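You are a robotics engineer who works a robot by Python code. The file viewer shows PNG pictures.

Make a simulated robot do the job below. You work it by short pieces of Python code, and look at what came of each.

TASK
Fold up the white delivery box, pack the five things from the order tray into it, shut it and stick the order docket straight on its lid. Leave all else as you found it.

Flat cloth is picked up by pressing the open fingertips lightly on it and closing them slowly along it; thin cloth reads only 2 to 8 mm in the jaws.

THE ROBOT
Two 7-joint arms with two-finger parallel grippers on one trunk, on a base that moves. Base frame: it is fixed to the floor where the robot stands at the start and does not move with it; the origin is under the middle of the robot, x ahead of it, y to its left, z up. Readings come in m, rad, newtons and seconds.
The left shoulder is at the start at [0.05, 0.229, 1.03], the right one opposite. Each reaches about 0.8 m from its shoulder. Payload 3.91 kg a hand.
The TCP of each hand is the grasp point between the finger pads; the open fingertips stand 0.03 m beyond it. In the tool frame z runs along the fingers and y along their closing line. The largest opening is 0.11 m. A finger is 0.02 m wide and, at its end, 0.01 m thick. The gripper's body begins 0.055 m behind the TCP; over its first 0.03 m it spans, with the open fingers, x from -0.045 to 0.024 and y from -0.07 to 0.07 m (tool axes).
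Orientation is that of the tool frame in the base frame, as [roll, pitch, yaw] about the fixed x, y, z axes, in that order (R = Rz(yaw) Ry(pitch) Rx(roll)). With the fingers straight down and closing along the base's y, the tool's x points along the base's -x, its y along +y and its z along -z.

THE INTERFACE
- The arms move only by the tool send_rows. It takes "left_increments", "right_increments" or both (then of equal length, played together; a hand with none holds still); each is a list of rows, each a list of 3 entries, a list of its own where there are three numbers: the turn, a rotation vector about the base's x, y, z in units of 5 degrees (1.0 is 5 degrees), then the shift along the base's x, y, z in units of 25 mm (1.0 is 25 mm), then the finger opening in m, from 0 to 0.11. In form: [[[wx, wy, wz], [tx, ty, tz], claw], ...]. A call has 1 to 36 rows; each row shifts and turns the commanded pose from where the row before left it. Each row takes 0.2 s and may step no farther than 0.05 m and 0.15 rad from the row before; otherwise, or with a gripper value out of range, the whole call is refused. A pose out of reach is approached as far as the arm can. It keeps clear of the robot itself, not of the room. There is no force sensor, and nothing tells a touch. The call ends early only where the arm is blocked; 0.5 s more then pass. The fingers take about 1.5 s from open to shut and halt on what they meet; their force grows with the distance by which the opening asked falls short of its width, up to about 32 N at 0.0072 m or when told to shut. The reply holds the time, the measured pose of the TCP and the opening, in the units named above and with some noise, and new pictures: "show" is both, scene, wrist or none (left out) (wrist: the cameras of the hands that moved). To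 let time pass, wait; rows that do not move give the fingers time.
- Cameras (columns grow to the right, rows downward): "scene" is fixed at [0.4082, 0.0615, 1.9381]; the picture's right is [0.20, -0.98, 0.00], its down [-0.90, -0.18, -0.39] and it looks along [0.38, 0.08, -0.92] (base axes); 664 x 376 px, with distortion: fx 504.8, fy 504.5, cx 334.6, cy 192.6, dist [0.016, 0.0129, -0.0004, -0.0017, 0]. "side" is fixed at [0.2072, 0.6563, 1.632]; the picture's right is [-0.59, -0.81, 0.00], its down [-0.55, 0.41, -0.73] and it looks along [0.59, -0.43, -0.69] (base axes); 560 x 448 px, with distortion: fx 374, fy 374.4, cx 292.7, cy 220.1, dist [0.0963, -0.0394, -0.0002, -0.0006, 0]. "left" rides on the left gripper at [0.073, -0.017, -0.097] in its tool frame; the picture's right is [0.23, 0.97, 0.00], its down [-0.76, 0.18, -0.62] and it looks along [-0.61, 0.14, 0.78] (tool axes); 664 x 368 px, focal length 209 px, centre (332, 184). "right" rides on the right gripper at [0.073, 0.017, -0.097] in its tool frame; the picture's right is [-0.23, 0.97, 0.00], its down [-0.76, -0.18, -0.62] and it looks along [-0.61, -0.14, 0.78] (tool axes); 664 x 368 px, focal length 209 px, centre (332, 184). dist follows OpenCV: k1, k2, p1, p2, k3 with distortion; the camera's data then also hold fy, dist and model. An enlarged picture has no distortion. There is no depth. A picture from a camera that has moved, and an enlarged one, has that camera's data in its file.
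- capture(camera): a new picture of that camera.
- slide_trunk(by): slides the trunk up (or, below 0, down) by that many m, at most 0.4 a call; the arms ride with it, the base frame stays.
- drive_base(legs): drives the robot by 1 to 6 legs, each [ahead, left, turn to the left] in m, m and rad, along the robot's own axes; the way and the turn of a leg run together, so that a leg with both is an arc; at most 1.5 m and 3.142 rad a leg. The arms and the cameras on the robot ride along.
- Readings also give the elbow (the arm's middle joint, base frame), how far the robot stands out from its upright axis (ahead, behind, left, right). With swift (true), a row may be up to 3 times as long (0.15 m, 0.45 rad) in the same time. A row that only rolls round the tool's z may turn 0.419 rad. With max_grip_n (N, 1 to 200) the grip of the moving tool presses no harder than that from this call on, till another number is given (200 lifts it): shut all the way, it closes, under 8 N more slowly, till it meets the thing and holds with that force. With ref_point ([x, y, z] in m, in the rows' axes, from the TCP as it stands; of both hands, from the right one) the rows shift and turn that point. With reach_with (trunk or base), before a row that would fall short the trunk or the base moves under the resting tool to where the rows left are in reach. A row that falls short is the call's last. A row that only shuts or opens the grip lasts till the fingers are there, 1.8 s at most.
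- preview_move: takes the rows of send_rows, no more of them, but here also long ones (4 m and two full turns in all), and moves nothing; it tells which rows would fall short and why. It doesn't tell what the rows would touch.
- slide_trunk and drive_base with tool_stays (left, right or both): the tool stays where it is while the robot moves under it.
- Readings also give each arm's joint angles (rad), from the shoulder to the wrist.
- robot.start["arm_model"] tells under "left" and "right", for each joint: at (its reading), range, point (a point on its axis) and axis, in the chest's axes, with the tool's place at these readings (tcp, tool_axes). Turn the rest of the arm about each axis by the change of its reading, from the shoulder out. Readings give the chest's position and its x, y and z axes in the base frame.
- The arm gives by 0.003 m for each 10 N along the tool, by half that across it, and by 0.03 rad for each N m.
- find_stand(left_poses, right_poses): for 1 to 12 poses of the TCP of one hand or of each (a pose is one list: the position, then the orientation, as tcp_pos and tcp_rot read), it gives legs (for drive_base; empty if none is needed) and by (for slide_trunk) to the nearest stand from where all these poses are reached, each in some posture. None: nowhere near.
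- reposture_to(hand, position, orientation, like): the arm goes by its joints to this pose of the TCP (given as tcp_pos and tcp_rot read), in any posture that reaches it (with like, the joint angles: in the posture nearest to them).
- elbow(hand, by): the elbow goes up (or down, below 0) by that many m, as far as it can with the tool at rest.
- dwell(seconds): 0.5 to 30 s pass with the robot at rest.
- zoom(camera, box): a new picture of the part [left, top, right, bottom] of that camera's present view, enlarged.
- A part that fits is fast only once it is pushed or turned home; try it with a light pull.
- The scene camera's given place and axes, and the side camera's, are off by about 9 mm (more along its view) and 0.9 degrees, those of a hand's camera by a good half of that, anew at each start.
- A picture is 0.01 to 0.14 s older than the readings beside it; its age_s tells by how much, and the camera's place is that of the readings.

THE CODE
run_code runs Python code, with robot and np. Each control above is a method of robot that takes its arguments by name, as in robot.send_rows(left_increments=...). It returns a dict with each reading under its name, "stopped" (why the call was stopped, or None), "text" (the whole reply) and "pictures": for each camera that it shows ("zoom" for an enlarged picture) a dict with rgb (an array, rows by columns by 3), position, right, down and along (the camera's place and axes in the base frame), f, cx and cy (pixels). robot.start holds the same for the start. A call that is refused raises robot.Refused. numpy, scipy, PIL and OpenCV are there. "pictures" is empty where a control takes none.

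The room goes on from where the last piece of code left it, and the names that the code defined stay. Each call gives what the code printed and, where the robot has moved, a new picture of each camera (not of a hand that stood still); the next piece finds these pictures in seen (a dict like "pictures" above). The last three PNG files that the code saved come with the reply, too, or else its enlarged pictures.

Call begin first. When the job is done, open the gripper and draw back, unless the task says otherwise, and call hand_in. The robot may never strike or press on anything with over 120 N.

Request:
begin()

```text
The code runs in /workdir/runs/start0.
time: 0.0
left_tcp_pos: [0.3917, 0.3252, 1.0406]
left_tcp_rot: [-3.14, 0.0, -3.14]
left_opening: 0.11
left_joint angles: [2.009, 1.122, -1.454, 1.813, 1.902, -2.011, 0.778]
left_elbow: [0.1872, 0.5002, 1.0976]
right_tcp_pos: [0.4023, -0.1034, 1.0384]
right_tcp_rot: [3.141, 0.001, 3.142]
right_opening: 0.1099
right_joint angles: [1.794, 0.504, -1.201, 1.737, -1.272, 1.998, -1.805]
right_elbow: [0.3202, -0.3627, 1.0987]
trunk travel left (down, up): [-0.25, 0.253]
robot x, y, heading: [0.0, -0.0014, 0.003]
stands out: [0.448, 0.295, 0.564, 0.43]
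chest position: [-0.0003, 0.0001, 1.03]
chest axes: [[1.0, 0.0, 0.0], [0.0, 1.0, 0.0], [0.0, 0.0, 1.0]]
at 0 s; pictures: scene, right, left, side
```

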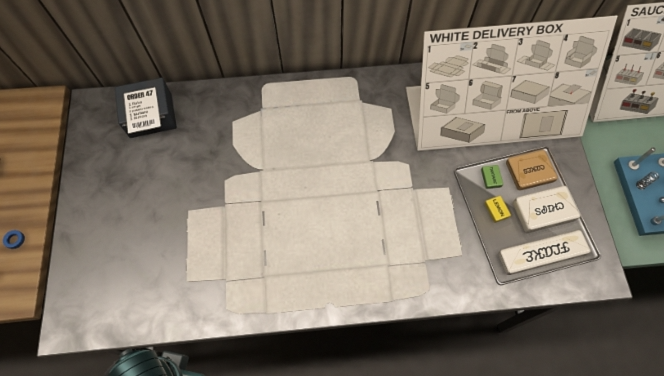

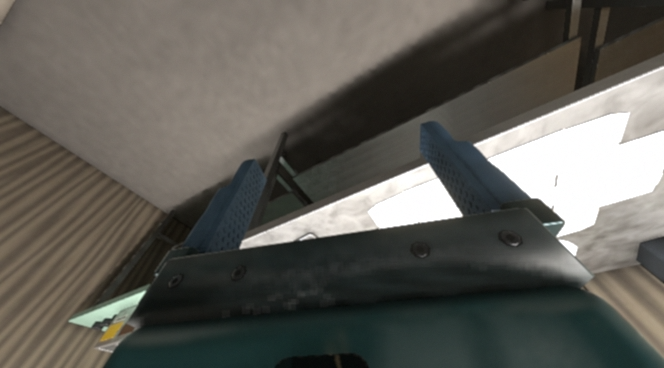

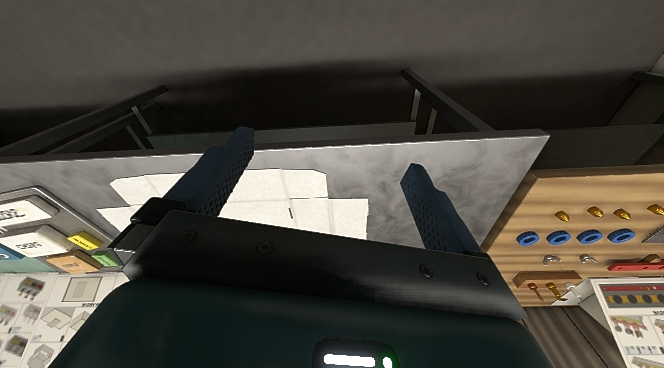

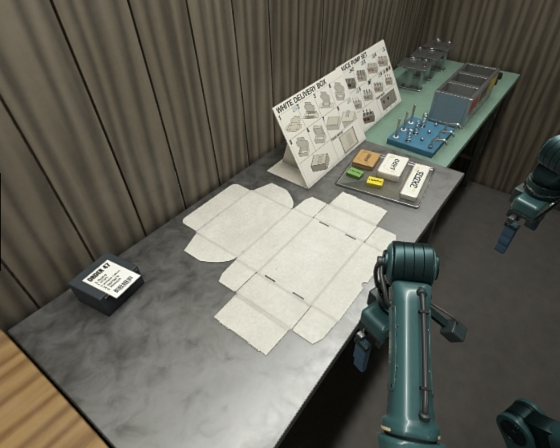

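```python
from PIL import Image
import time
print(robot.start.keys())
print({k:v for k,v in robot.start.items() if k not in('pictures',)})
def sv(r,name,cam='zoom'):
    Image.fromarray(r['pictures'][cam]['rgb']).save(name)
r=robot.zoom(camera='scene',box=[410,10,625,155]); sv(r,'a.png'); print(r['pictures']['zoom']['rgb'].shape)
r=robot.zoom(camera='scene',box=[420,35,520,90]); sv(r,'b.png')
r=robot.zoom(camera='scene',box=[510,25,610,80]); sv(r,'c.png')
print({k:v for k,v in r['pictures']['zoom'].items() if k!='rgb'})
```

```text
dict_keys(['stopped', 'text', 'time', 'left_tcp_pos', 'left_tcp_rot', 'left_opening', 'left_joint angles', 'left_elbow', 'right_tcp_pos', 'right_tcp_rot', 'right_opening', 'right_joint angles', 'right_elbow', 'trunk travel left (down, up)', 'robot x, y, heading', 'stands out', 'chest position', 'chest axes', 'pictures', 'arm_model'])
{'stopped': None, 'text': 'time: 0.0\nleft_tcp_pos: [0.3917, 0.3252, 1.0406]\nleft_tcp_rot: [-3.14, 0.0, -3.14]\nleft_opening: 0.11\nleft_joint angles: [2.009, 1.122, -1.454, 1.813, 1.902, -2.011, 0.778]\nleft_elbow: [0.1872, 0.5002, 1.0976]\nright_tcp_pos: [0.4023, -0.1034, 1.0384]\nright_tcp_rot: [3.141, 0.001, 3.142]\nright_opening: 0.1099\nright_joint angles: [1.794, 0.504, -1.201, 1.737, -1.272, 1.998, -1.805]\nright_elbow: [0.3202, -0.3627, 1.0987]\ntrunk travel left (down, up): [-0.25, 0.253]\nrobot x, y, heading: [0.0, -0.0014, 0.003]\nstands out: [0.448, 0.295, 0.564, 0.43]\nchest position: [-0.0003, 0.0001, 1.03]\nchest axes: [[1.0, 0.0, 0.0], [0.0, 1.0, 0.0], [0.0, 0.0, 1.0]]', 'time': 0.0, 'left_tcp_pos': [0.3917, 0.3252, 1.0406], 'left_tcp_rot': [-3.14, 0.0, -3.14], 'left_opening': 0.11, 'left_joint angles': [2.009, 1.122, -1.454, 1.813, 1.902, -2.011, 0.778], 'left_elbow': [0.1872, 0.5002, 1.0976],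 'right_tcp_pos': [0.4023, -0.1034, 1.0384], 'right_tcp_rot': [3.141, 0.001, 3.142], 'right_opening': 0.1099, 'right_joint angles': [1.794, 0.504, -1.201, 1.737, -1.272, 1.998, -1.805], 'right_elbow': [0.3202, -0.3627, 1.0987], 'trunk travel left (down, up)': [-0.25, 0.253], 'robot x, y, heading': [0.0, -0.0014, 0.003], 'stands out': [0.448, 0.295, 0.564, 0.43], 'chest position': [-0.0003, 0.0001, 1.03], 'chest axes': [[1.0, 0.0, 0.0], [0.0, 1.0, 0.0], [0.0, 0.0, 1.0]], 'arm_model': {'left': {'at': [2.00852, 1.12277, -1.45438, 1.8134, 1.90293, -2.0101, 0.77789], 'range': [[-1.15192, 2.96706], [-0.40143, 2.56563], [-2.56563, 2.56563], [0.03491, 2.51327], [-2.86234, 2.86234], [-2.00713, 2.00713], [-3.00197, 3.00197]], 'point': [[0.05, 0.1646, 0.0], [0.05, 0.229, 0.0], [0.0865, 0.3128, 0.0171], [0.1869, 0.4998, 0.0666], [0.2601, 0.4543, 0.1134], [0.3916, 0.325, 0.2004], [0.3917, 0.3249, 0.1454]], 'axis': [[0.0, -1.0, 0.0], [-0.4239, 0.0, 0.9057], [-0.3924, -0.9013, -0.1836], [0.5158, -0.0503, -0.8552], [-0.645, 0.6342, -0.4263], [-0.7012, -0.713, 0.0002], [-0.0006, 0.0009, 1.0]], 'slides': [False, False, False, False, False, False, False], 'tcp': [0.3918, 0.3248, 0.0104], 'tool_axes': [[-1.0, -0.0009, -0.0006], [-0.0009, 1.0, -0.0009], [0.0006, -0.0009, -1.0]]}, 'right': {'at': [1.79507, 0.50388, -1.19991, 1.73713, -1.27287, 1.99858, -1.80554], 'range': [[-1.15192, 2.96706], [-0.40143, 2.56563], [-2.56563, 2.56563], [0.03491, 2.51327], [-2.86234, 2.86234], [-2.00713, 2.00713], [-3.00197, 3.00197]], 'point': [[0.05, -0.1646, 0.0], [0.05, -0.229, 0.0], [0.1294, -0.2739, 0.0181], [0.3218, -0.3623, 0.0694], [0.3602, -0.2842, 0.1146], [0.4034, -0.1037, 0.1992], [0.4034, -0.1037, 0.1442]], 'axis': [[0.0, -1.0, 0.0], [0.2223, 0.0, -0.975], [0.8538, -0.4828, 0.1947], [-0.3778, -0.3174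, 0.8698], [0.2119, 0.8849, 0.4149], [-0.9725, 0.2329, 0.0], [0.0, 0.0001, -1.0]], 'slides': [False, False, False, False, False, False, False], 'tcp': [0.4034, -0.1037, 0.0092], 'tool_axes': [[-1.0, 0.0004, 0.0], [0.0004, 1.0, 0.0001], [0.0, 0.0001, -1.0]]}}}
(377, 664, 3)
{'position': array([0.4082, 0.0615, 1.9381]), 'right': array([ 0.1999, -0.9798,  0.    ]), 'down': array([-0.902 , -0.184 , -0.3906]), 'along': array([ 0.3827,  0.0781, -0.9206]), 'f': 3377.9, 'cx': -1171.0, 'cy': 1122.1, 'age_s': 0.111}
at 0 s; pictures: a.png, b.png, c.png
```

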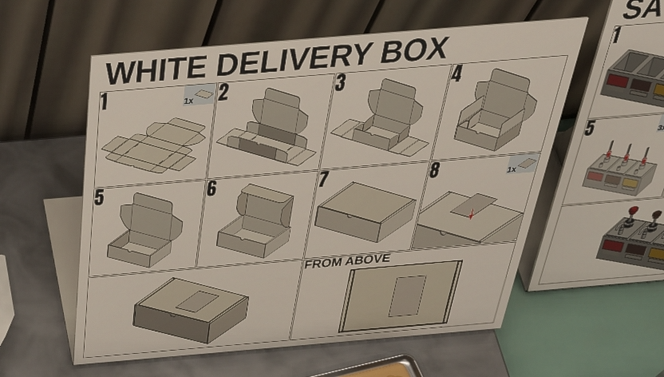

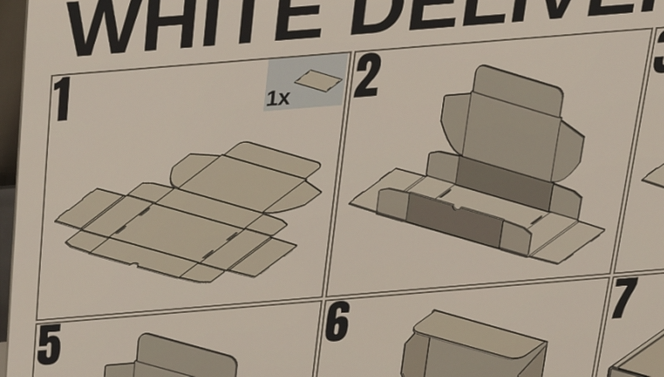

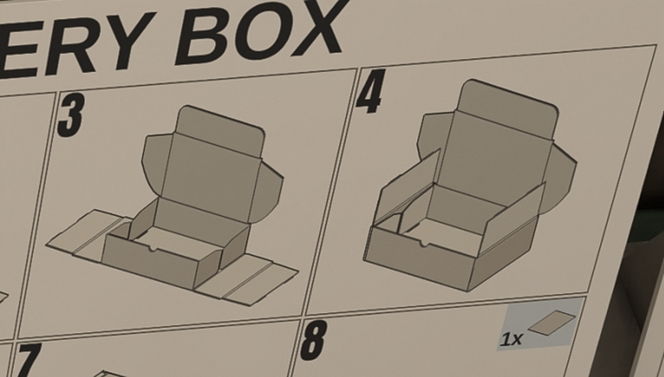

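```python
r=robot.zoom(camera='scene',box=[425,70,515,121]); sv(r,'a.png')
r=robot.zoom(camera='scene',box=[500,62,600,118]); sv(r,'b.png')
r=robot.zoom(camera='scene',box=[430,95,585,150]); sv(r,'c.png')
```

```text
at 0 s; pictures: a.png, b.png, c.png
```

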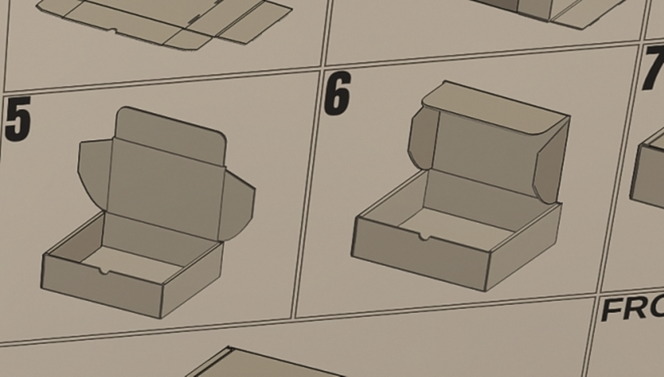

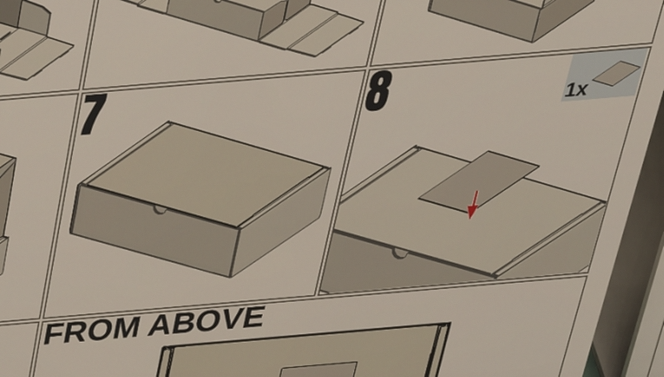

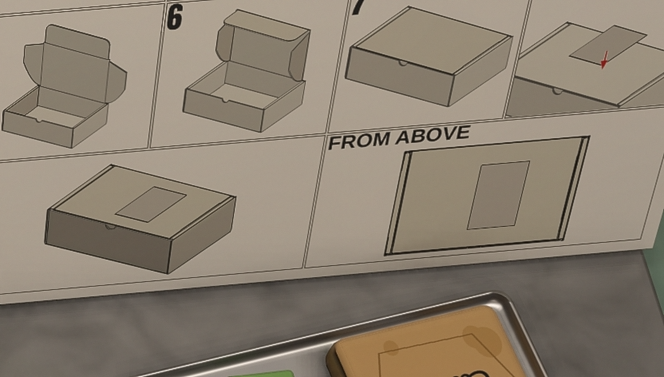

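```python
r=robot.zoom(camera='scene',box=[85,70,205,145]); sv(r,'a.png')
r=robot.zoom(camera='scene',box=[410,140,650,295]); sv(r,'b.png')
r=robot.zoom(camera='scene',box=[160,65,490,325]); sv(r,'c.png')
```

```text
at 0 s; pictures: a.png, b.png, c.png
```

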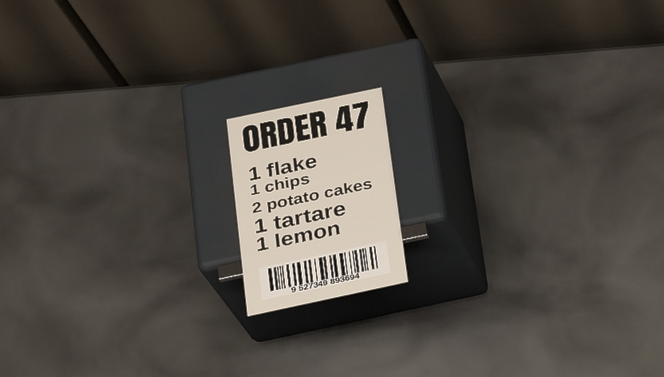

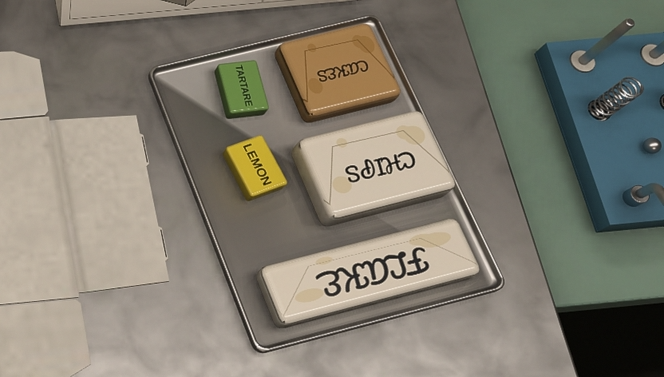

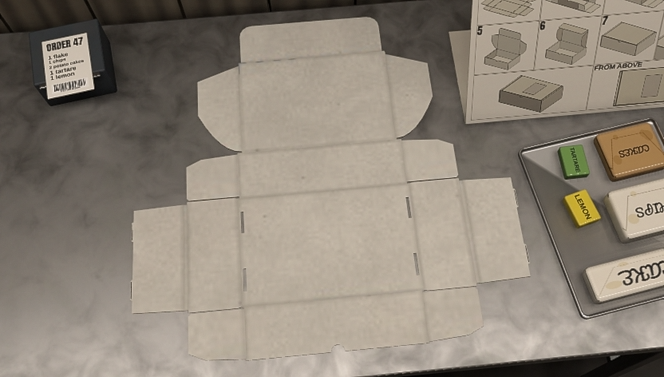

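```python
import cv2
from scipy.spatial.transform import Rotation as Rot
for c,p in robot.start['pictures'].items():
    print(c,{k:v for k,v in p.items() if k!='rgb'})
def ray(p,u,v):
    if 'dist' in p and p['dist'] is not None:
        K=np.array([[p['f'],0,p['cx']],[0,p.get('fy',p['f']),p['cy']],[0,0,1]])
        x,y=cv2.undistortPoints(np.array([[[u,v]]],float),K,np.array(p['dist'],float))[0,0]
    else:
        x=(u-p['cx'])/p['f']; y=(v-p['cy'])/p.get('fy',p['f'])
    d=np.array(p['along'])+x*np.array(p['right'])+y*np.array(p['down'])
    return np.array(p['position']),d/np.linalg.norm(d)
def onz(p,u,v,z):
    o,d=ray(p,u,v); return o+d*(z-o[2])/d[2]
def proj(p,X):
    X=np.atleast_2d(np.array(X,float))-np.array(p['position'])
    c=np.stack([X@np.array(p['right']),X@np.array(p['down']),X@np.array(p['along'])],1)
    K=np.array([[p['f'],0,p['cx']],[0,p.get('fy',p['f']),p['cy']],[0,0,1]])
    dist=np.array(p['dist'],float) if p.get('dist') is not None else np.zeros(5)
    return cv2.projectPoints(c,np.zeros(3),np.zeros(3),K,dist)[0][:,0]
def tri(*obs):
    A=np.zeros((3,3));b=np.zeros(3);rs=[]
    for p,u,v in obs:
        o,d=ray(p,u,v);M=np.eye(3)-np.outer(d,d);A+=M;b+=M@o;rs.append((o,M))
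    X=np.linalg.solve(A,b)
    return X,[float(np.linalg.norm(M@(X-o))) for o,M in rs]
def zm(cam,box,name=None):
    p=robot.zoom(camera=cam,box=box)['pictures']['zoom']
    if name: Image.fromarray(p['rgb']).save(name)
    return p
A=zm('side',[170,170,410,362],'a.png')
B=zm('scene',[175,160,345,320],'b.png')
C=zm('scene',[320,150,480,310],'c.png')
print(A['rgb'].shape,B['rgb'].shape)
```

```text
scene {'position': array([0.4082, 0.0615, 1.9381]), 'right': array([ 0.1999, -0.9798,  0.    ]), 'down': array([-0.902 , -0.184 , -0.3906]), 'along': array([ 0.3827,  0.0781, -0.9206]), 'f': 504.8, 'cx': 334.6, 'cy': 192.6, 'fy': 504.5, 'dist': array([ 0.016 ,  0.0129, -0.0004, -0.0017,  0.    ]), 'model': 'radial', 'age_s': 0.111}
right {'position': array([ 0.3305, -0.0866,  1.1362]), 'right': array([2.268e-01, 9.740e-01, 2.000e-04]), 'down': array([ 0.7611, -0.1773,  0.624 ]), 'along': array([ 0.6077, -0.1413, -0.7815]), 'f': 209.3, 'cx': 332.0, 'cy': 184.0, 'age_s': 0.023}
left {'position': array([0.3198, 0.3068, 1.1375]), 'right': array([-2.285e-01,  9.735e-01, -6.000e-04]), 'down': array([0.7619, 0.1791, 0.6225]), 'along': array([ 0.6062,  0.1418, -0.7826]), 'f': 209.3, 'cx': 332.0, 'cy': 184.0, 'age_s': 0.024}
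side {'position': array([0.2072, 0.6563, 1.632 ]), 'right': array([-0.5914, -0.8064,  0.    ]), 'down': array([-0.553 ,  0.4056, -0.7278]), 'along': array([ 0.5869, -0.4304, -0.6858]), 'f': 374.0, 'cx': 292.7, 'cy': 220.1, 'fy': 374.4, 'dist': array([ 0.0963, -0.0394, -0.0002, -0.0006,  0.    ]), 'model': 'radial', 'age_s': 0.064}
(445, 560, 3) (377, 664, 3)
at 0 s; pictures: a.png, b.png, c.png
```

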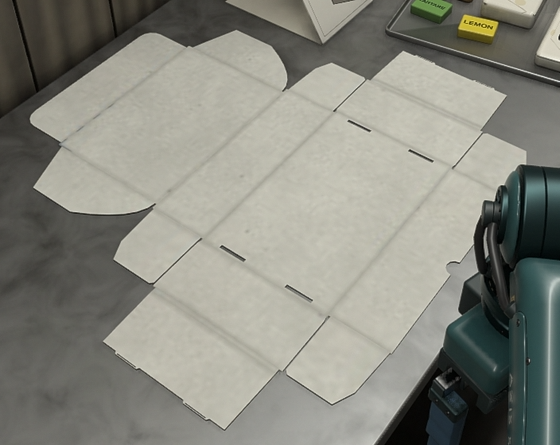

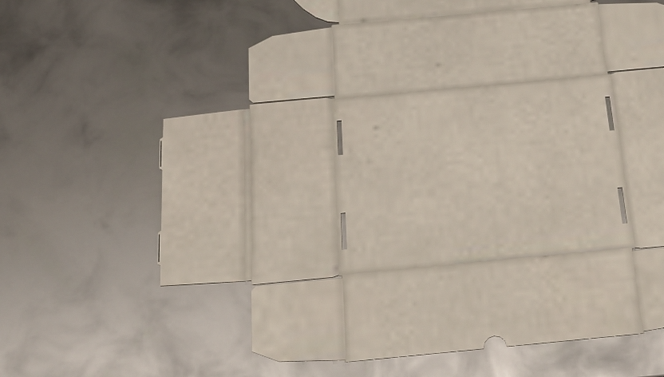

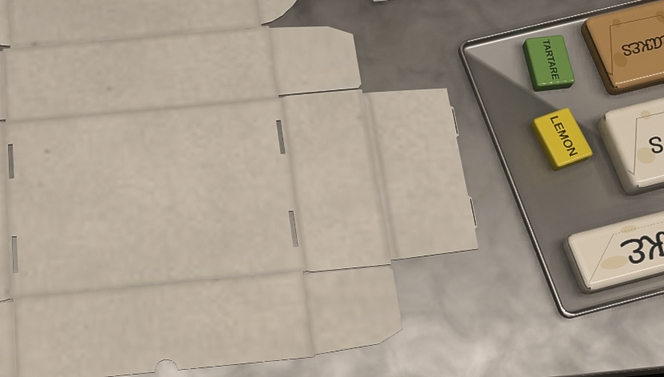

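```python
for n,o in dict(slotLB=[(A,232.5,253.5),(B,339.5,137.5)],slotLF=[(A,299,293.5),(B,343.5,231)],slotRB=[(A,359,126),(B,609.5,113)],slotRF=[(A,421,155.5),(B,621.5,205.5)],
  cLB=[(A,103,342),(B,163.5,118.5)],cLF=[(A,224.5,430),(B,160.5,286)],cRB=[(A,403.5,51),(C,447,88.5)],cRF=[(A,506.5,95),(C,478.5,249)]).items():
    print(n,*tri(*o))
L0=robot.start['pictures']['left']
Z=zm('left',[70,150,390,260],'a.png')
D=zm('scene',[215,68,415,182],'b.png')
E=zm('side',[60,240,160,320],'c.png')
```

```text
slotLB [0.78692795 0.31557497 0.77423847] [0.003106887803864294, 0.0031068878038643514]
slotLF [0.69034639 0.28603918 0.77619581] [0.0029382088206327335, 0.0029382088206327847]
slotRB [0.87059122 0.04495482 0.77229495] [0.003287084700458548, 0.0032870847004586303]
slotRF [0.77272319 0.01654419 0.77590403] [0.0028077312471401967, 0.00280773124713997]
cLB [0.77079707 0.50172419 0.77266263] [0.003481566112834442, 0.003481566112834563]
cLF [0.60048263 0.44943342 0.77519718] [0.002646253141757758, 0.0026462531417576454]
cRB [ 0.96153072 -0.12067469  0.76995134] [0.003447353720540995, 0.00344735372054107]
cRF [ 0.79096951 -0.17081917  0.77348584] [0.0021635963549389635, 0.0021635963549389695]
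at 0 s; pictures: a.png, b.png, c.png
```

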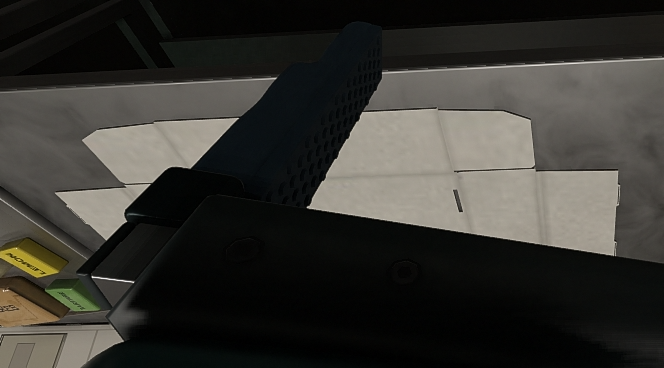

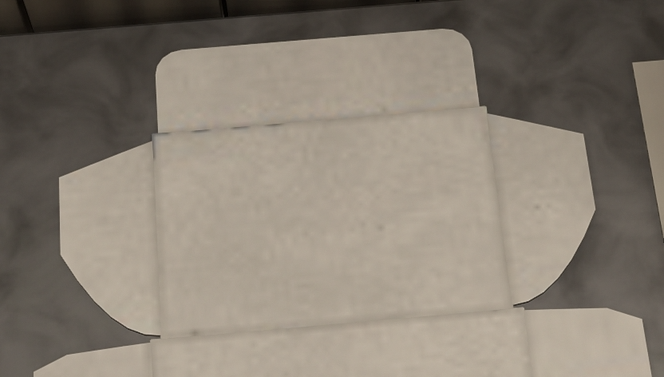

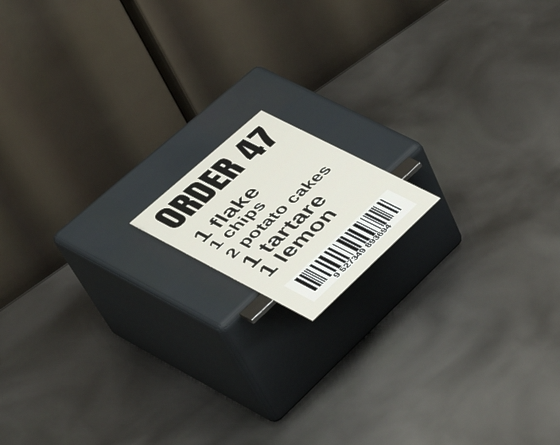

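```python
TH=np.radians(16.8); O=np.array([0.780,0.166,0.0])
def frame(th): return np.array([[np.cos(th),-np.sin(th),0],[np.sin(th),np.cos(th),0],[0,0,1]])
RB=frame(TH)
def W(a,b,z): return O+RB@np.array([a,b,z])   # box frame -> world
def Bf(X): return RB.T@(np.array(X)-O)
def rect(ps,z,a0,a1,b0,b1,res=0.001,name=None,grid=0.05):
    if isinstance(ps,dict): ps=[ps]
    aa=np.arange(a1,a0,-res); bb=np.arange(b1,b0,-res)
    AA,BB=np.meshgrid(aa,bb,indexing='ij')
    P=(RB@np.stack([AA.ravel(),BB.ravel(),np.full(AA.size,z)])).T+O
    out=np.zeros(AA.shape+(3,),np.uint8)
    for p in ps:
        X=P-np.array(p['position']); zc=X@np.array(p['along'])
        x=X@np.array(p['right'])/zc; y=X@np.array(p['down'])/zc
        if p.get('dist') is not None:
            k1,k2,p1,p2,k3=p['dist']; r2=x*x+y*y; s=1+k1*r2+k2*r2*r2
            x,y=x*s+2*p1*x*y+p2*(r2+2*x*x), y*s+p1*(r2+2*y*y)+2*p2*x*y
        u=(x*p['f']+p['cx']).reshape(AA.shape).astype(np.float32); v=(y*p.get('fy',p['f'])+p['cy']).reshape(AA.shape).astype(np.float32)
        im=cv2.remap(p['rgb'],u,v,cv2.INTER_CUBIC)
        h,w=p['rgb'].shape[:2]
        m=(u>1)&(u<w-2)&(v>1)&(v<h-2)&(zc.reshape(AA.shape)>0)
        out[m]=im[m]
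    if grid:
        for a in np.arange(np.ceil(a0/grid)*grid,a1,grid):
            r=int(round((a1-a)/res)); cv2.line(out,(0,r),(12,r),(255,255,0),1); cv2.putText(out,'%d'%round(a*1000),(14,r+4),0,0.35,(255,255,0),1)
            for b in np.arange(np.ceil(b0/grid)*grid,b1,grid):
                c=int(round((b1-b)/res)); cv2.drawMarker(out,(c,r),(255,0,0),cv2.MARKER_CROSS,5,1)
        for b in np.arange(np.ceil(b0/grid)*grid,b1,grid):
            c=int(round((b1-b)/res)); cv2.putText(out,'%d'%round(b*1000),(c-12,12),0,0.35,(255,255,0),1)
    if name: Image.fromarray(out).save(name)
    return out
S0=robot.start['pictures']['scene']
F=zm('scene',[410,140,650,295])
rect([S0,F,B,C,D],0.775,-0.3,0.6,-0.75,0.65,0.001,'a.png');
```

```text
at 0 s; pictures: a.png
```

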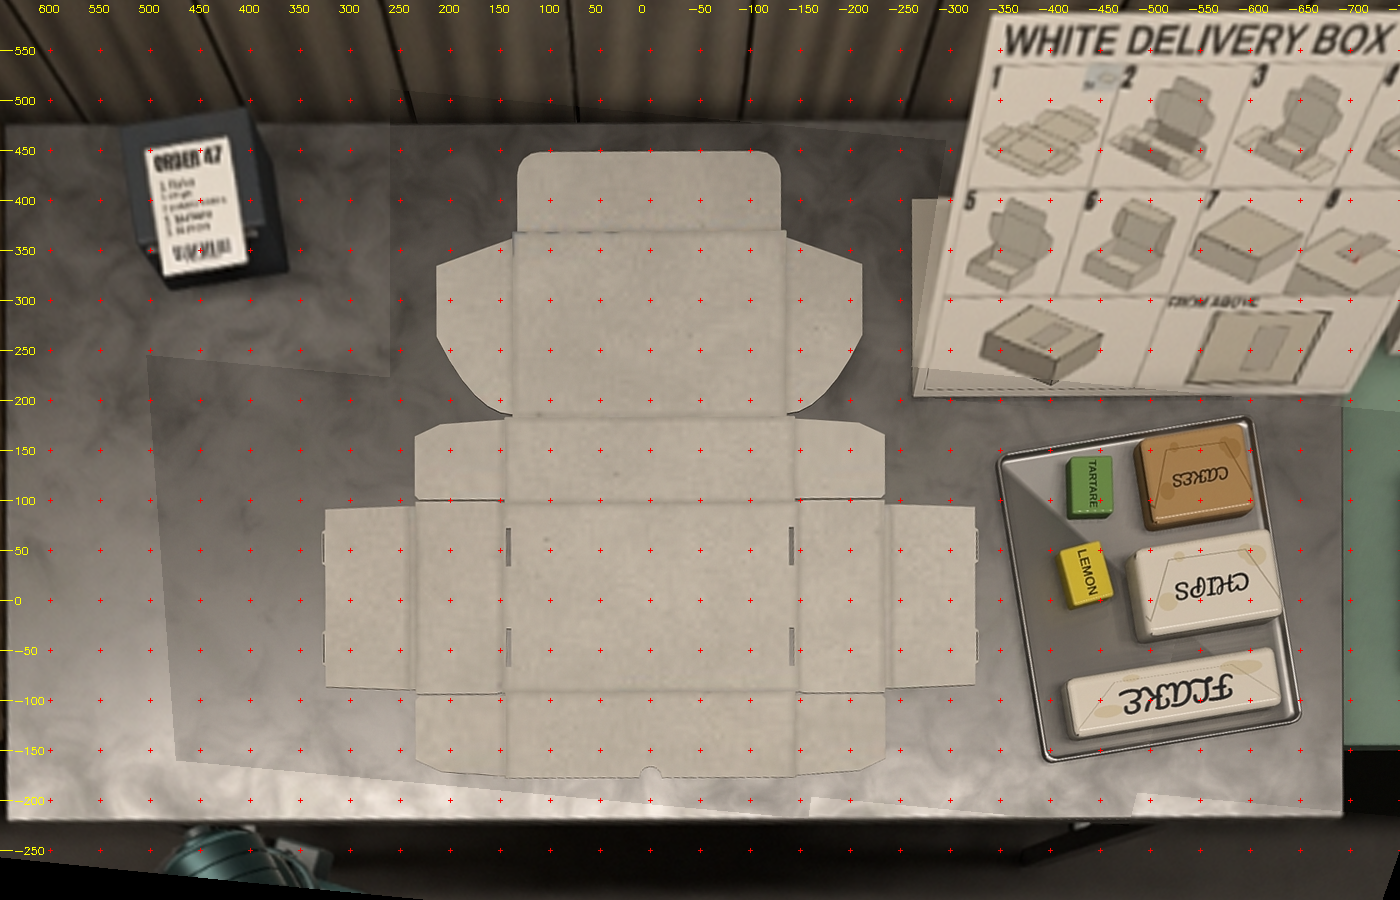

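```python
zm('left',[60,40,560,200],'a.png'); zm('right',[230,0,664,240],'b.png'); zm('side',[330,150,560,448],'c.png')
print([m for m in dir(robot) if not m.startswith('_')])
```

```text
['Refused', 'start']
at 0 s; pictures: a.png, b.png, c.png
```

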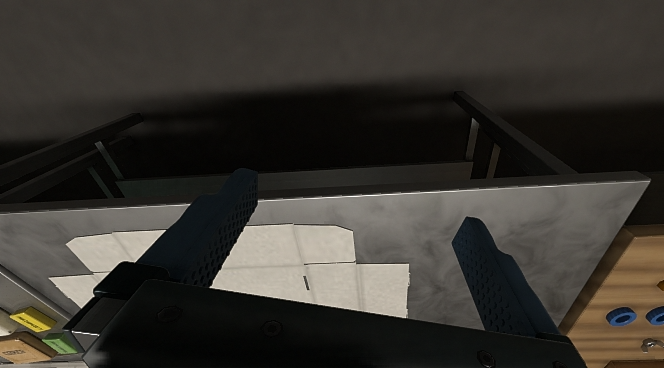

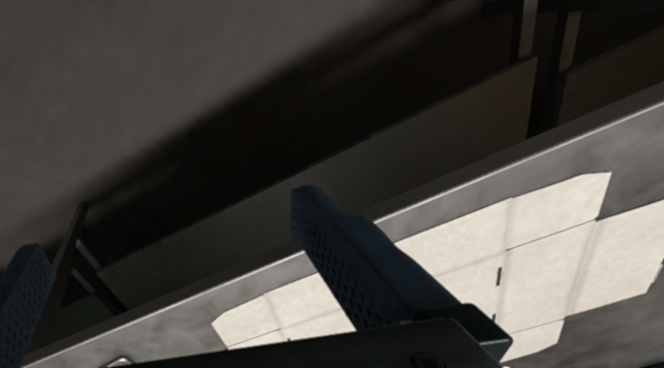

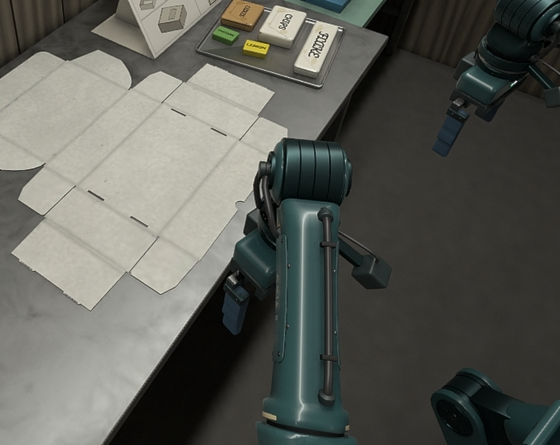

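```python
p=zm('left',[60,40,560,200])
f1=Bf(onz(p,458,93,0)); f2=Bf(onz(p,137,115,0)); print('feet',f1,f2)
for z in (0.1,0.15,0.2,0.25):
    print(z,'stretcher',Bf(onz(p,472,118,z)),'shelf',Bf(onz(p,472,161,z)),Bf(onz(p,120,182,z)))
print('table corner',Bf(onz(p,650,180,0.775)))
from scipy.spatial.transform import Slerp
np.set_printoptions(precision=4,suppress=True,linewidth=160)
AM=robot.start['arm_model']
def fk(h,q,full=False):
    m=AM[h]; R=np.eye(3); t=np.zeros(3); pts=[]; axs=[]
    for i in range(7):
        a=np.array(m['axis'][i]);a=a/np.linalg.norm(a); p=np.array(m['point'][i])
        pts.append(R@p+t); axs.append(R@a)
        Ri=Rot.from_rotvec(a*(q[i]-m['at'][i])).as_matrix()
        t=t+R@(p-Ri@p); R=R@Ri
    P=R@np.array(m['tcp'])+t; RR=R@np.array(m['tool_axes']).T
    return (P,RR,np.array(pts),np.array(axs)) if full else (P,RR)
last=robot.start
CMD={}; OPEN={'left':0.11,'right':0.11}
def meas(h,r=None):
    r=r or last
    return np.array(r[h+'_tcp_pos']),Rot.from_euler('xyz',r[h+'_tcp_rot']).as_matrix()
def sync(hs=('left','right'),n=1):
    for h in hs: CMD[h]=meas(h)
sync()
for h in ('left','right'):
    print(h,fk(h,np.zeros(7),True)[2:], fk(h,np.zeros(7)))
```

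```text
feet [-0.17929046  0.60717111  0.        ] [-0.18014741 -0.60434432  0.        ]
0.1 stretcher [-0.11665254  0.63825351  0.1       ] shelf [0.04080526 0.66697996 0.1       ] [ 0.04081431 -0.73914816  0.1       ]
0.15 stretcher [-0.13030123  0.62040048  0.15      ] shelf [0.01956825 0.64774251 0.15      ] [ 0.01957686 -0.69062039  0.15      ]
0.2 stretcher [-0.14394991  0.60254744  0.2       ] shelf [-0.00166876  0.62850507  0.2       ] [-0.00166059 -0.64209262  0.2       ]
0.25 stretcher [-0.1575986   0.58469441  0.25      ] shelf [-0.02290578  0.60926763  0.25      ] [-0.02289804 -0.59356486  0.25      ]
table corner [-0.20234143  0.66215432  0.775     ]
left (array([[ 0.05  ,  0.1646,  0.    ],
       [ 0.05  ,  0.229 ,  0.    ],
       [ 0.05  ,  0.229 , -0.093 ],
       [ 0.07  ,  0.2289, -0.31  ],
       [ 0.05  ,  0.2289, -0.406 ],
       [ 0.0501,  0.2289, -0.6099],
       [ 0.0502,  0.2289, -0.6649]]), array([[ 0.    , -1.    ,  0.    ],
       [ 1.    ,  0.    ,  0.    ],
       [ 0.    ,  0.    ,  1.    ],
       [-0.    , -1.    , -0.    ],
       [ 0.    ,  0.    ,  1.    ],
       [-0.0001, -1.    ,  0.    ],
       [ 0.0001,  0.    ,  1.    ]])) (array([ 0.0502,  0.2289, -0.7999]), array([[-1.    ,  0.0001, -0.0001],
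       [ 0.0001,  1.    , -0.    ],
       [ 0.0001, -0.    , -1.    ]]))
right (array([[ 0.05  , -0.1646,  0.    ],
       [ 0.05  , -0.229 ,  0.    ],
       [ 0.05  , -0.229 , -0.093 ],
       [ 0.07  , -0.229 , -0.3099],
       [ 0.0499, -0.229 , -0.4059],
       [ 0.0499, -0.229 , -0.6099],
       [ 0.0499, -0.229 , -0.6649]]), array([[ 0.    , -1.    ,  0.    ],
       [-1.    ,  0.    ,  0.0001],
       [-0.0001,  0.    , -1.    ],
       [ 0.    , -1.    , -0.    ],
       [-0.0001,  0.0001, -1.    ],
       [ 0.0001, -1.    , -0.0001],
       [-0.0002,  0.0001, -1.    ]])) (array([ 0.0499, -0.229 , -0.7999]), array([[-1.    ,  0.    , -0.0002],
       [ 0.    ,  1.    ,  0.0001],
       [ 0.0002,  0.0001, -1.    ]]))
at 0 s; pictures: 021_zoom.png
```

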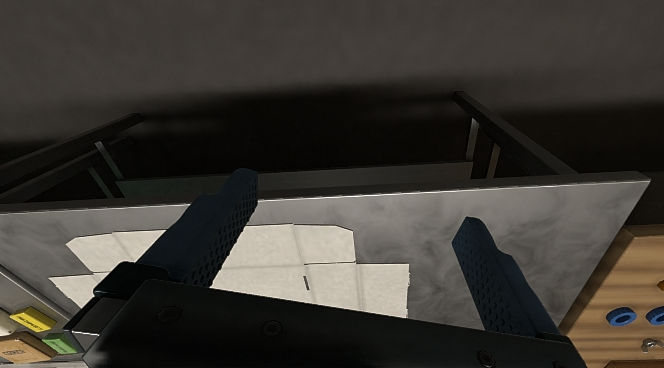

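```python
def upd(r):
    global last
    last=r
    if r.get('stopped'): print('STOPPED:',r['stopped'])
    return r
def base_to(a,b,th=None,**kw):
    th=TH if th is None else th
    x,y,h=last['robot x, y, heading']; T=W(a,b,0)
    d=frame(h).T@(T-np.array([x,y,0])); dth=th-h
    legs=[]
    if abs(dth)>0.02:
        legs.append([0,0,float(dth)]); d=frame(th).T@(T-np.array([x,y,0]))
    legs.append([float(d[0]),float(d[1]),0.0])
    r=upd(robot.drive_base(legs=legs,**kw)); 
    x,y,h=r['robot x, y, heading']; print('base',Bf([x,y,0]),np.degrees(h-TH))
    return r
r=base_to(-0.53,0.0); sync(); print(r['text'])
```

```text
base [-0.5332  0.0067  0.    ] -0.18422394120612892
time: 3.1
left_tcp_pos: [0.553, 0.4374, 1.0396]
left_tcp_rot: [3.141, 0.0, -2.853]
left_opening: 0.11
left_joint angles: [2.009, 1.122, -1.454, 1.813, 1.902, -2.011, 0.778]
left_elbow: [0.3083, 0.5472, 1.0999]
right_tcp_pos: [0.6866, 0.0292, 1.0387]
right_tcp_rot: [-3.142, -0.002, -2.854]
right_opening: 0.1099
right_joint angles: [1.794, 0.504, -1.201, 1.737, -1.272, 1.998, -1.805]
right_elbow: [0.6832, -0.2409, 1.0999]
trunk travel left (down, up): [-0.25, 0.253]
robot x, y, heading: [0.2676, 0.0183, 0.29]
stands out: [0.449, 0.295, 0.564, 0.43]
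chest position: [0.271, 0.0139, 1.0296]
chest axes: [[0.9584, 0.2856, -0.0002], [-0.2856, 0.9584, 0.0001], [0.0002, -0.0001, 1.0]]
at 3 s; pictures: scene, right, left, side
```

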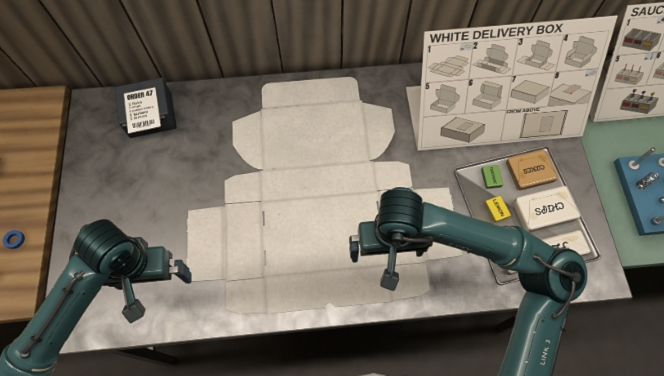

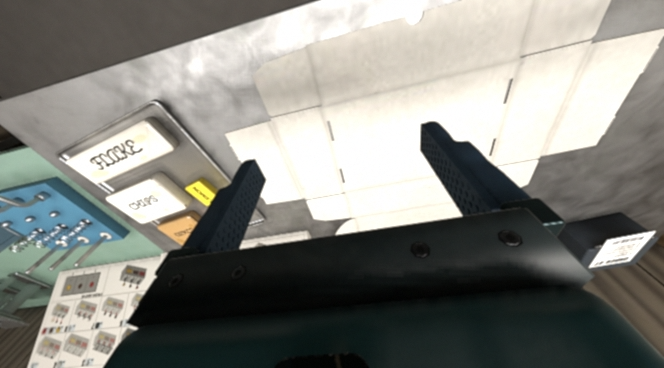

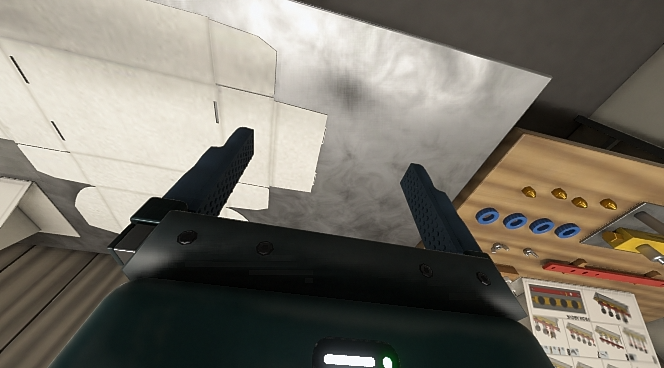

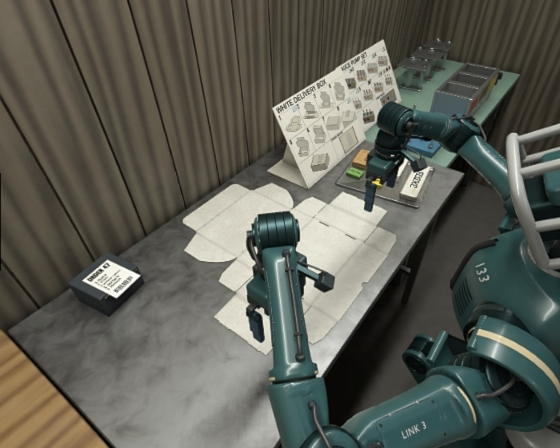

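```python
RD=np.array([[-1,0,0],[0,1,0],[0,0,-1.]])
def rv(v): return Rot.from_rotvec(v).as_matrix()
def ori(yaw=0,tilt=0,az=0):
    "table frame; fingers down, yawed, then leaned so that the fingers point toward azimuth az"
    a=np.radians(az); ax=np.array([np.sin(a),-np.cos(a),0])
    return rv(ax*np.radians(tilt))@frame(np.radians(yaw))@RD
TIP=0.03
def cur(h,m=False):
    P,R=meas(h) if m else CMD[h]
    return Bf(P+TIP*R[:,2]),RB.T@R
def toW(p,R):
    Rw=RB@R; return O+RB@np.array(p,float)-TIP*Rw[:,2],Rw
def mkrows(paths,v=0.025,w=0.12):
    hs=list(paths); n=max(len(paths[h]) for h in hs)
    st={h:cur(h)+(OPEN[h],) for h in hs}; seq={h:[] for h in hs}
    for i in range(n):
        tg={}; k=1
        for h in hs:
            wp=paths[h][i] if i<len(paths[h]) else None
            if wp is None: wp=(None,)
            wp=tuple(wp)+(None,)*(3-len(wp))
            p=st[h][0] if wp[0] is None else np.array(wp[0],float); R=st[h][1] if wp[1] is None else wp[1]; g=st[h][2] if wp[2] is None else wp[2]
            tg[h]=(p,R,g)
            ang=Rot.from_matrix(R@st[h][1].T).magnitude()
            k=max(k,int(np.ceil((np.linalg.norm(p-st[h][0])+0.0*ang)/v-1e-6)),int(np.ceil(ang/w-1e-6)))
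        for h in hs:
            p0,R0,g0=st[h]; p,R,g=tg[h]; d=Rot.from_matrix(R@R0.T).as_rotvec()
            for j in range(1,k+1):
                s=j/k; seq[h].append(toW(p0+s*(p-p0),rv(d*s)@R0)+(g0+s*(g-g0),))
            st[h]=tg[h]
    rows={}
    for h in hs:
        P0,R0=CMD[h]; rows[h]=[]
        for P,R,g in seq[h]:
            rows[h].append([(Rot.from_matrix(R@R0.T).as_rotvec()/np.radians(5)).tolist(),((P-P0)/0.025).tolist(),float(np.clip(g,0,0.11))]); P0,R0=P,R
    return rows,seq
def rep(hs=('left','right')):
    for h in hs:
        p,R=cur(h,True); pc,Rc=cur(h)
        print(' ',h,'tip',np.round(p*1000,1),'err',np.round((p-pc)*1000,1),'rot',np.round(np.degrees(Rot.from_matrix(R@Rc.T).as_rotvec()),1),'g %.1f'%(last[h+'_opening']*1000),'q',np.round(last[h+'_joint angles'],2),'elb',np.round(Bf(last[h+'_elbow']),2))
def go(L=None,R=None,v=0.025,w=0.12,quiet=False,**kw):
    paths={}
    if L is not None: paths['left']=L
    if R is not None: paths['right']=R
    rows,seq=mkrows(paths,v,w); hs=list(rows); n=len(rows[hs[0]])
    for i in range(0,n,36):
        r=upd(robot.send_rows(**{h+'_increments':rows[h][i:i+36] for h in hs},show='none',**kw))
        j=min(i+36,n)-1
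        for h in hs: CMD[h]=seq[h][j][:2]; OPEN[h]=seq[h][j][2]
        if r['stopped']:
            print(r['text'][:600]); rep(hs); sync(hs); raise RuntimeError('stopped')
    if not quiet: rep(hs)
    return r
def pv(L=None,R=None,v=0.05,w=0.15):
    paths={}
    if L is not None: paths['left']=L
    if R is not None: paths['right']=R
    rows,seq=mkrows(paths,v,w)
    r=robot.preview_move(**{h+'_increments':rows[h][:36] for h in rows}); print(len(list(rows.values())[0]),r['text'][:700]); return r
def chest():
    return np.array(last['chest position']),np.array(last['chest axes']).T
def ik(h,p,R,q0,it=60,ch=None):
    c,Rc=ch or chest(); P,Rw=toW(p,R); Pt=Rc.T@(P-c); Rt=Rc.T@Rw
    q=np.array(q0,float); rg=np.array(AM[h]['range'])
    for _ in range(it):
        Pc,Rr,pts,axs=fk(h,q,True)
        e=np.r_[Pt-Pc,0.3*Rot.from_matrix(Rt@Rr.T).as_rotvec()]
        if np.linalg.norm(e)<2e-4: break
        J=np.vstack([np.cross(axs,Pc-pts).T,0.3*axs.T])
        act=np.ones(7)
        for _2 in range(3):
            Ja=J*act; dq=Ja.T@np.linalg.solve(Ja@Ja.T+1e-4*np.eye(6),e)
            bad=((q<=rg[:,0]+1e-6)&(dq<0))|((q>=rg[:,1]-1e-6)&(dq>0))
            if not bad.any(): break
            act[bad]=0
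        dq*=min(1,0.4/np.abs(dq).max()) if np.abs(dq).max()>0 else 1
        q=np.clip(q+dq,rg[:,0],rg[:,1])
    return q,np.linalg.norm(e)
def links(h,q,ch=None):
    c,Rc=ch or chest(); Pc,Rr,pts,axs=fk(h,q,True); return np.array([Bf(c+Rc@x) for x in pts])
def sols(h,p,R,n=25,ch=None,pr=True):
    rg=np.array(AM[h]['range']); out=[]; rs=np.random.RandomState(0)
    for i in range(n):
        q,e=ik(h,p,R,rs.uniform(rg[:,0],rg[:,1]),ch=ch)
        if e<1e-3: out.append((np.minimum(q-rg[:,0],rg[:,1]-q).min(),q))
    out.sort(key=lambda t:-t[0])
    if pr:
        for m,q in out[:6]: print('  margin %.2f'%m,np.round(q,2),'elbow',np.round(links(h,q,ch)[3],2))
    return out
go(L=[(None,None,0.0)],R=[(None,None,0.0)])
zm('side',[360,200,560,448],'a.png');zm('side',[230,270,300,350],'b.png');zm('side',[340,150,420,220],'c.png')
print(Bf(last['chest position']))
```

```text
left tip [-138.5  325.4 1009.6] err [ 0.4 -0.1  0. ] rot [-0.1  0.   0. ] g 0.0 q [ 2.01  1.12 -1.45  1.81  1.9  -2.01  0.78] elb [-0.34  0.5   1.1 ]
  right tip [-128.6 -104.1 1008.8] err [ 0.4 -0.1  0.1] rot [ 0.  0. -0.] g 0.0 q [ 1.8   0.5  -1.2   1.74 -1.27  2.   -1.8 ] elb [-0.21 -0.36  1.1 ]
[-0.5308  0.0015  1.0296]
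at 5 s; pictures: scene, right, left, side, a.png, b.png, c.png
```

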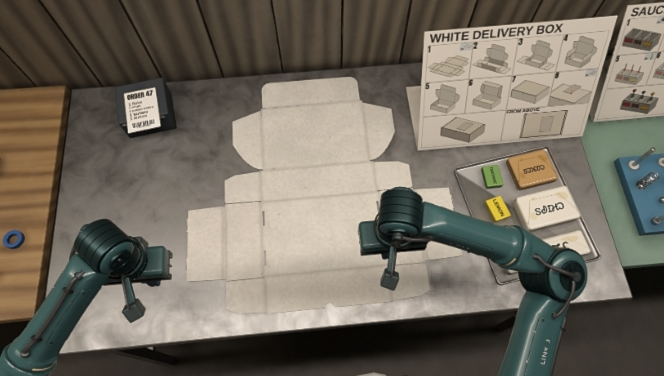

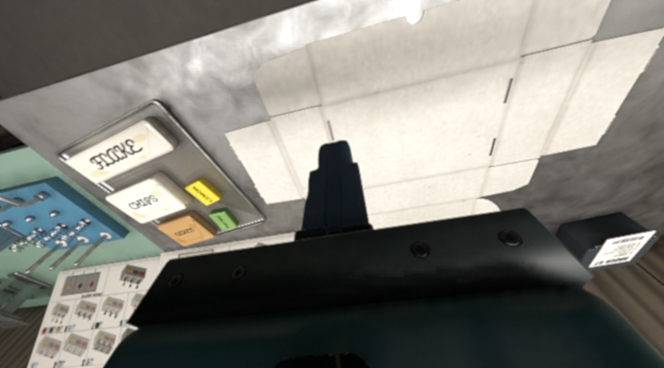

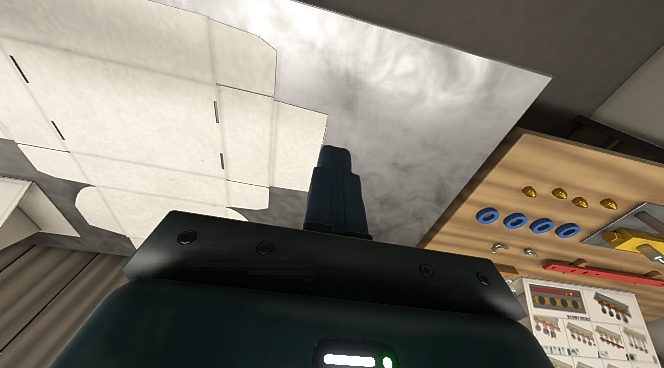

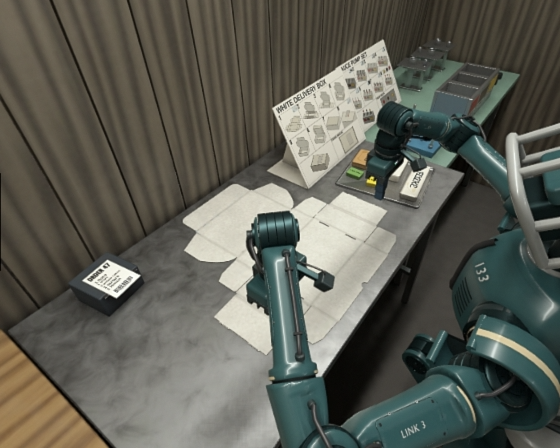

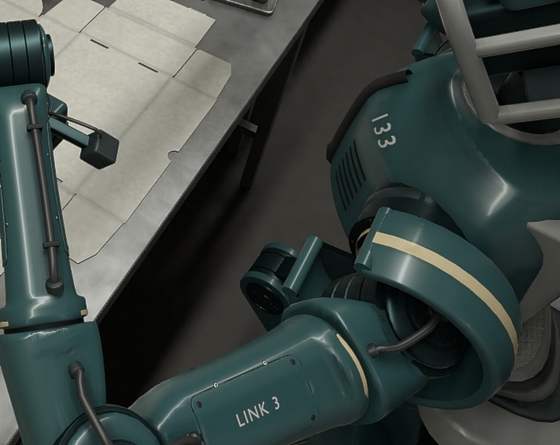

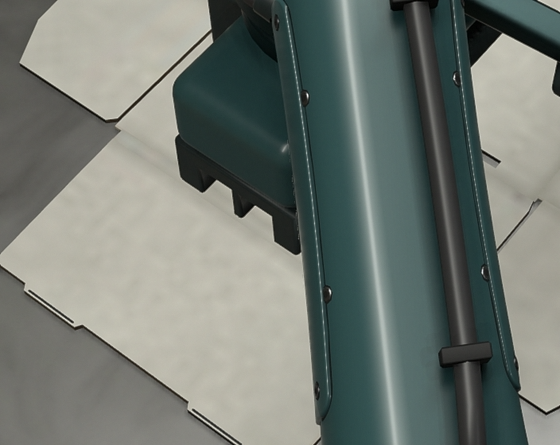

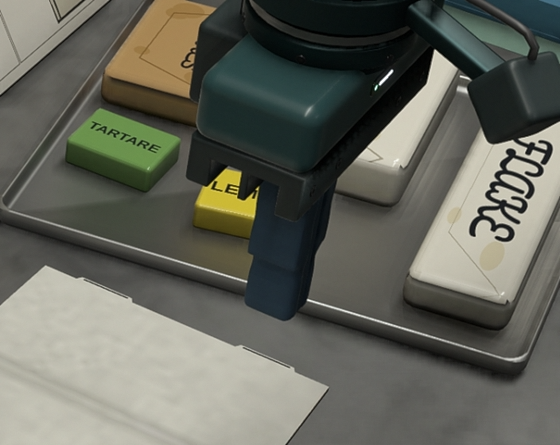

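```python
VIEWS=[]
def cap(c):
    r=robot.capture(camera=c); upd(r); return r['pictures'][c]
def grab(h,zoomit=False):
    r=upd(robot.capture(camera=h)); p=r['pictures'][h]
    VIEWS.append(dict(cam=h,p=p,pose=meas(h,r) if h+'_tcp_pos' in r else meas(h))); return p
r=robot.capture(camera='left'); print(r.keys())
go(R=[([-0.1,-0.35,0.98],ori(0))],v=0.04)
for p,R in [([-0.05,0.22,0.93],ori(0)),([0.0,0.15,0.93],ori(-60)),([0.03,0.12,0.93],ori(-110)),([-0.02,0.2,0.95],ori(45,20,0)),([0.02,0.12,0.95],ori(0,25,0)),([-0.04,0.17,0.86],ori(-30))]:
    go(L=[(p,R)],v=0.04); grab('left')
go(L=[([-0.1,0.38,0.98],ori(0))],v=0.04)
Image.fromarray(np.vstack([np.hstack([VIEWS[i]['p']['rgb'],VIEWS[i+1]['p']['rgb']]) for i in (0,2,4)])).save('a.png')
```

```text
dict_keys(['stopped', 'text', 'taken', 'pictures'])
  right tip [ -99.7 -349.6  981. ] err [0.3 0.4 1. ] rot [0.  0.1 0.3] g 0.0 q [ 1.99  1.1  -1.56  1.68 -1.33  1.92 -2.53] elb [-0.34 -0.49  1.09]
  left tip [-49.1 218.4 931.4] err [ 0.9 -1.6  1.4] rot [ 0.  -0.  -0.3] g 0.0 q [ 1.88  0.78 -1.62  1.63  1.8  -1.73  0.87] elb [-0.25  0.43  1.1 ]
Traceback (most recent call last):
  File "code11", line 10, in <module>
    go(L=[(p,R)],v=0.04); grab('left')
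                          ~~~~^^^^^^^^
  File "code11", line 6, in grab
    VIEWS.append(dict(cam=h,p=p,pose=meas(h,r) if h+'_tcp_pos' in r else meas(h))); return p
                                                                         ~~~~^^^
  File "code8", line 22, in meas
    return np.array(r[h+'_tcp_pos']),Rot.from_euler('xyz',r[h+'_tcp_rot']).as_matrix()
                    ~^^^^^^^^^^^^^^
KeyError: 'left_tcp_pos'
at 9 s; pictures: scene, right, left, side
```

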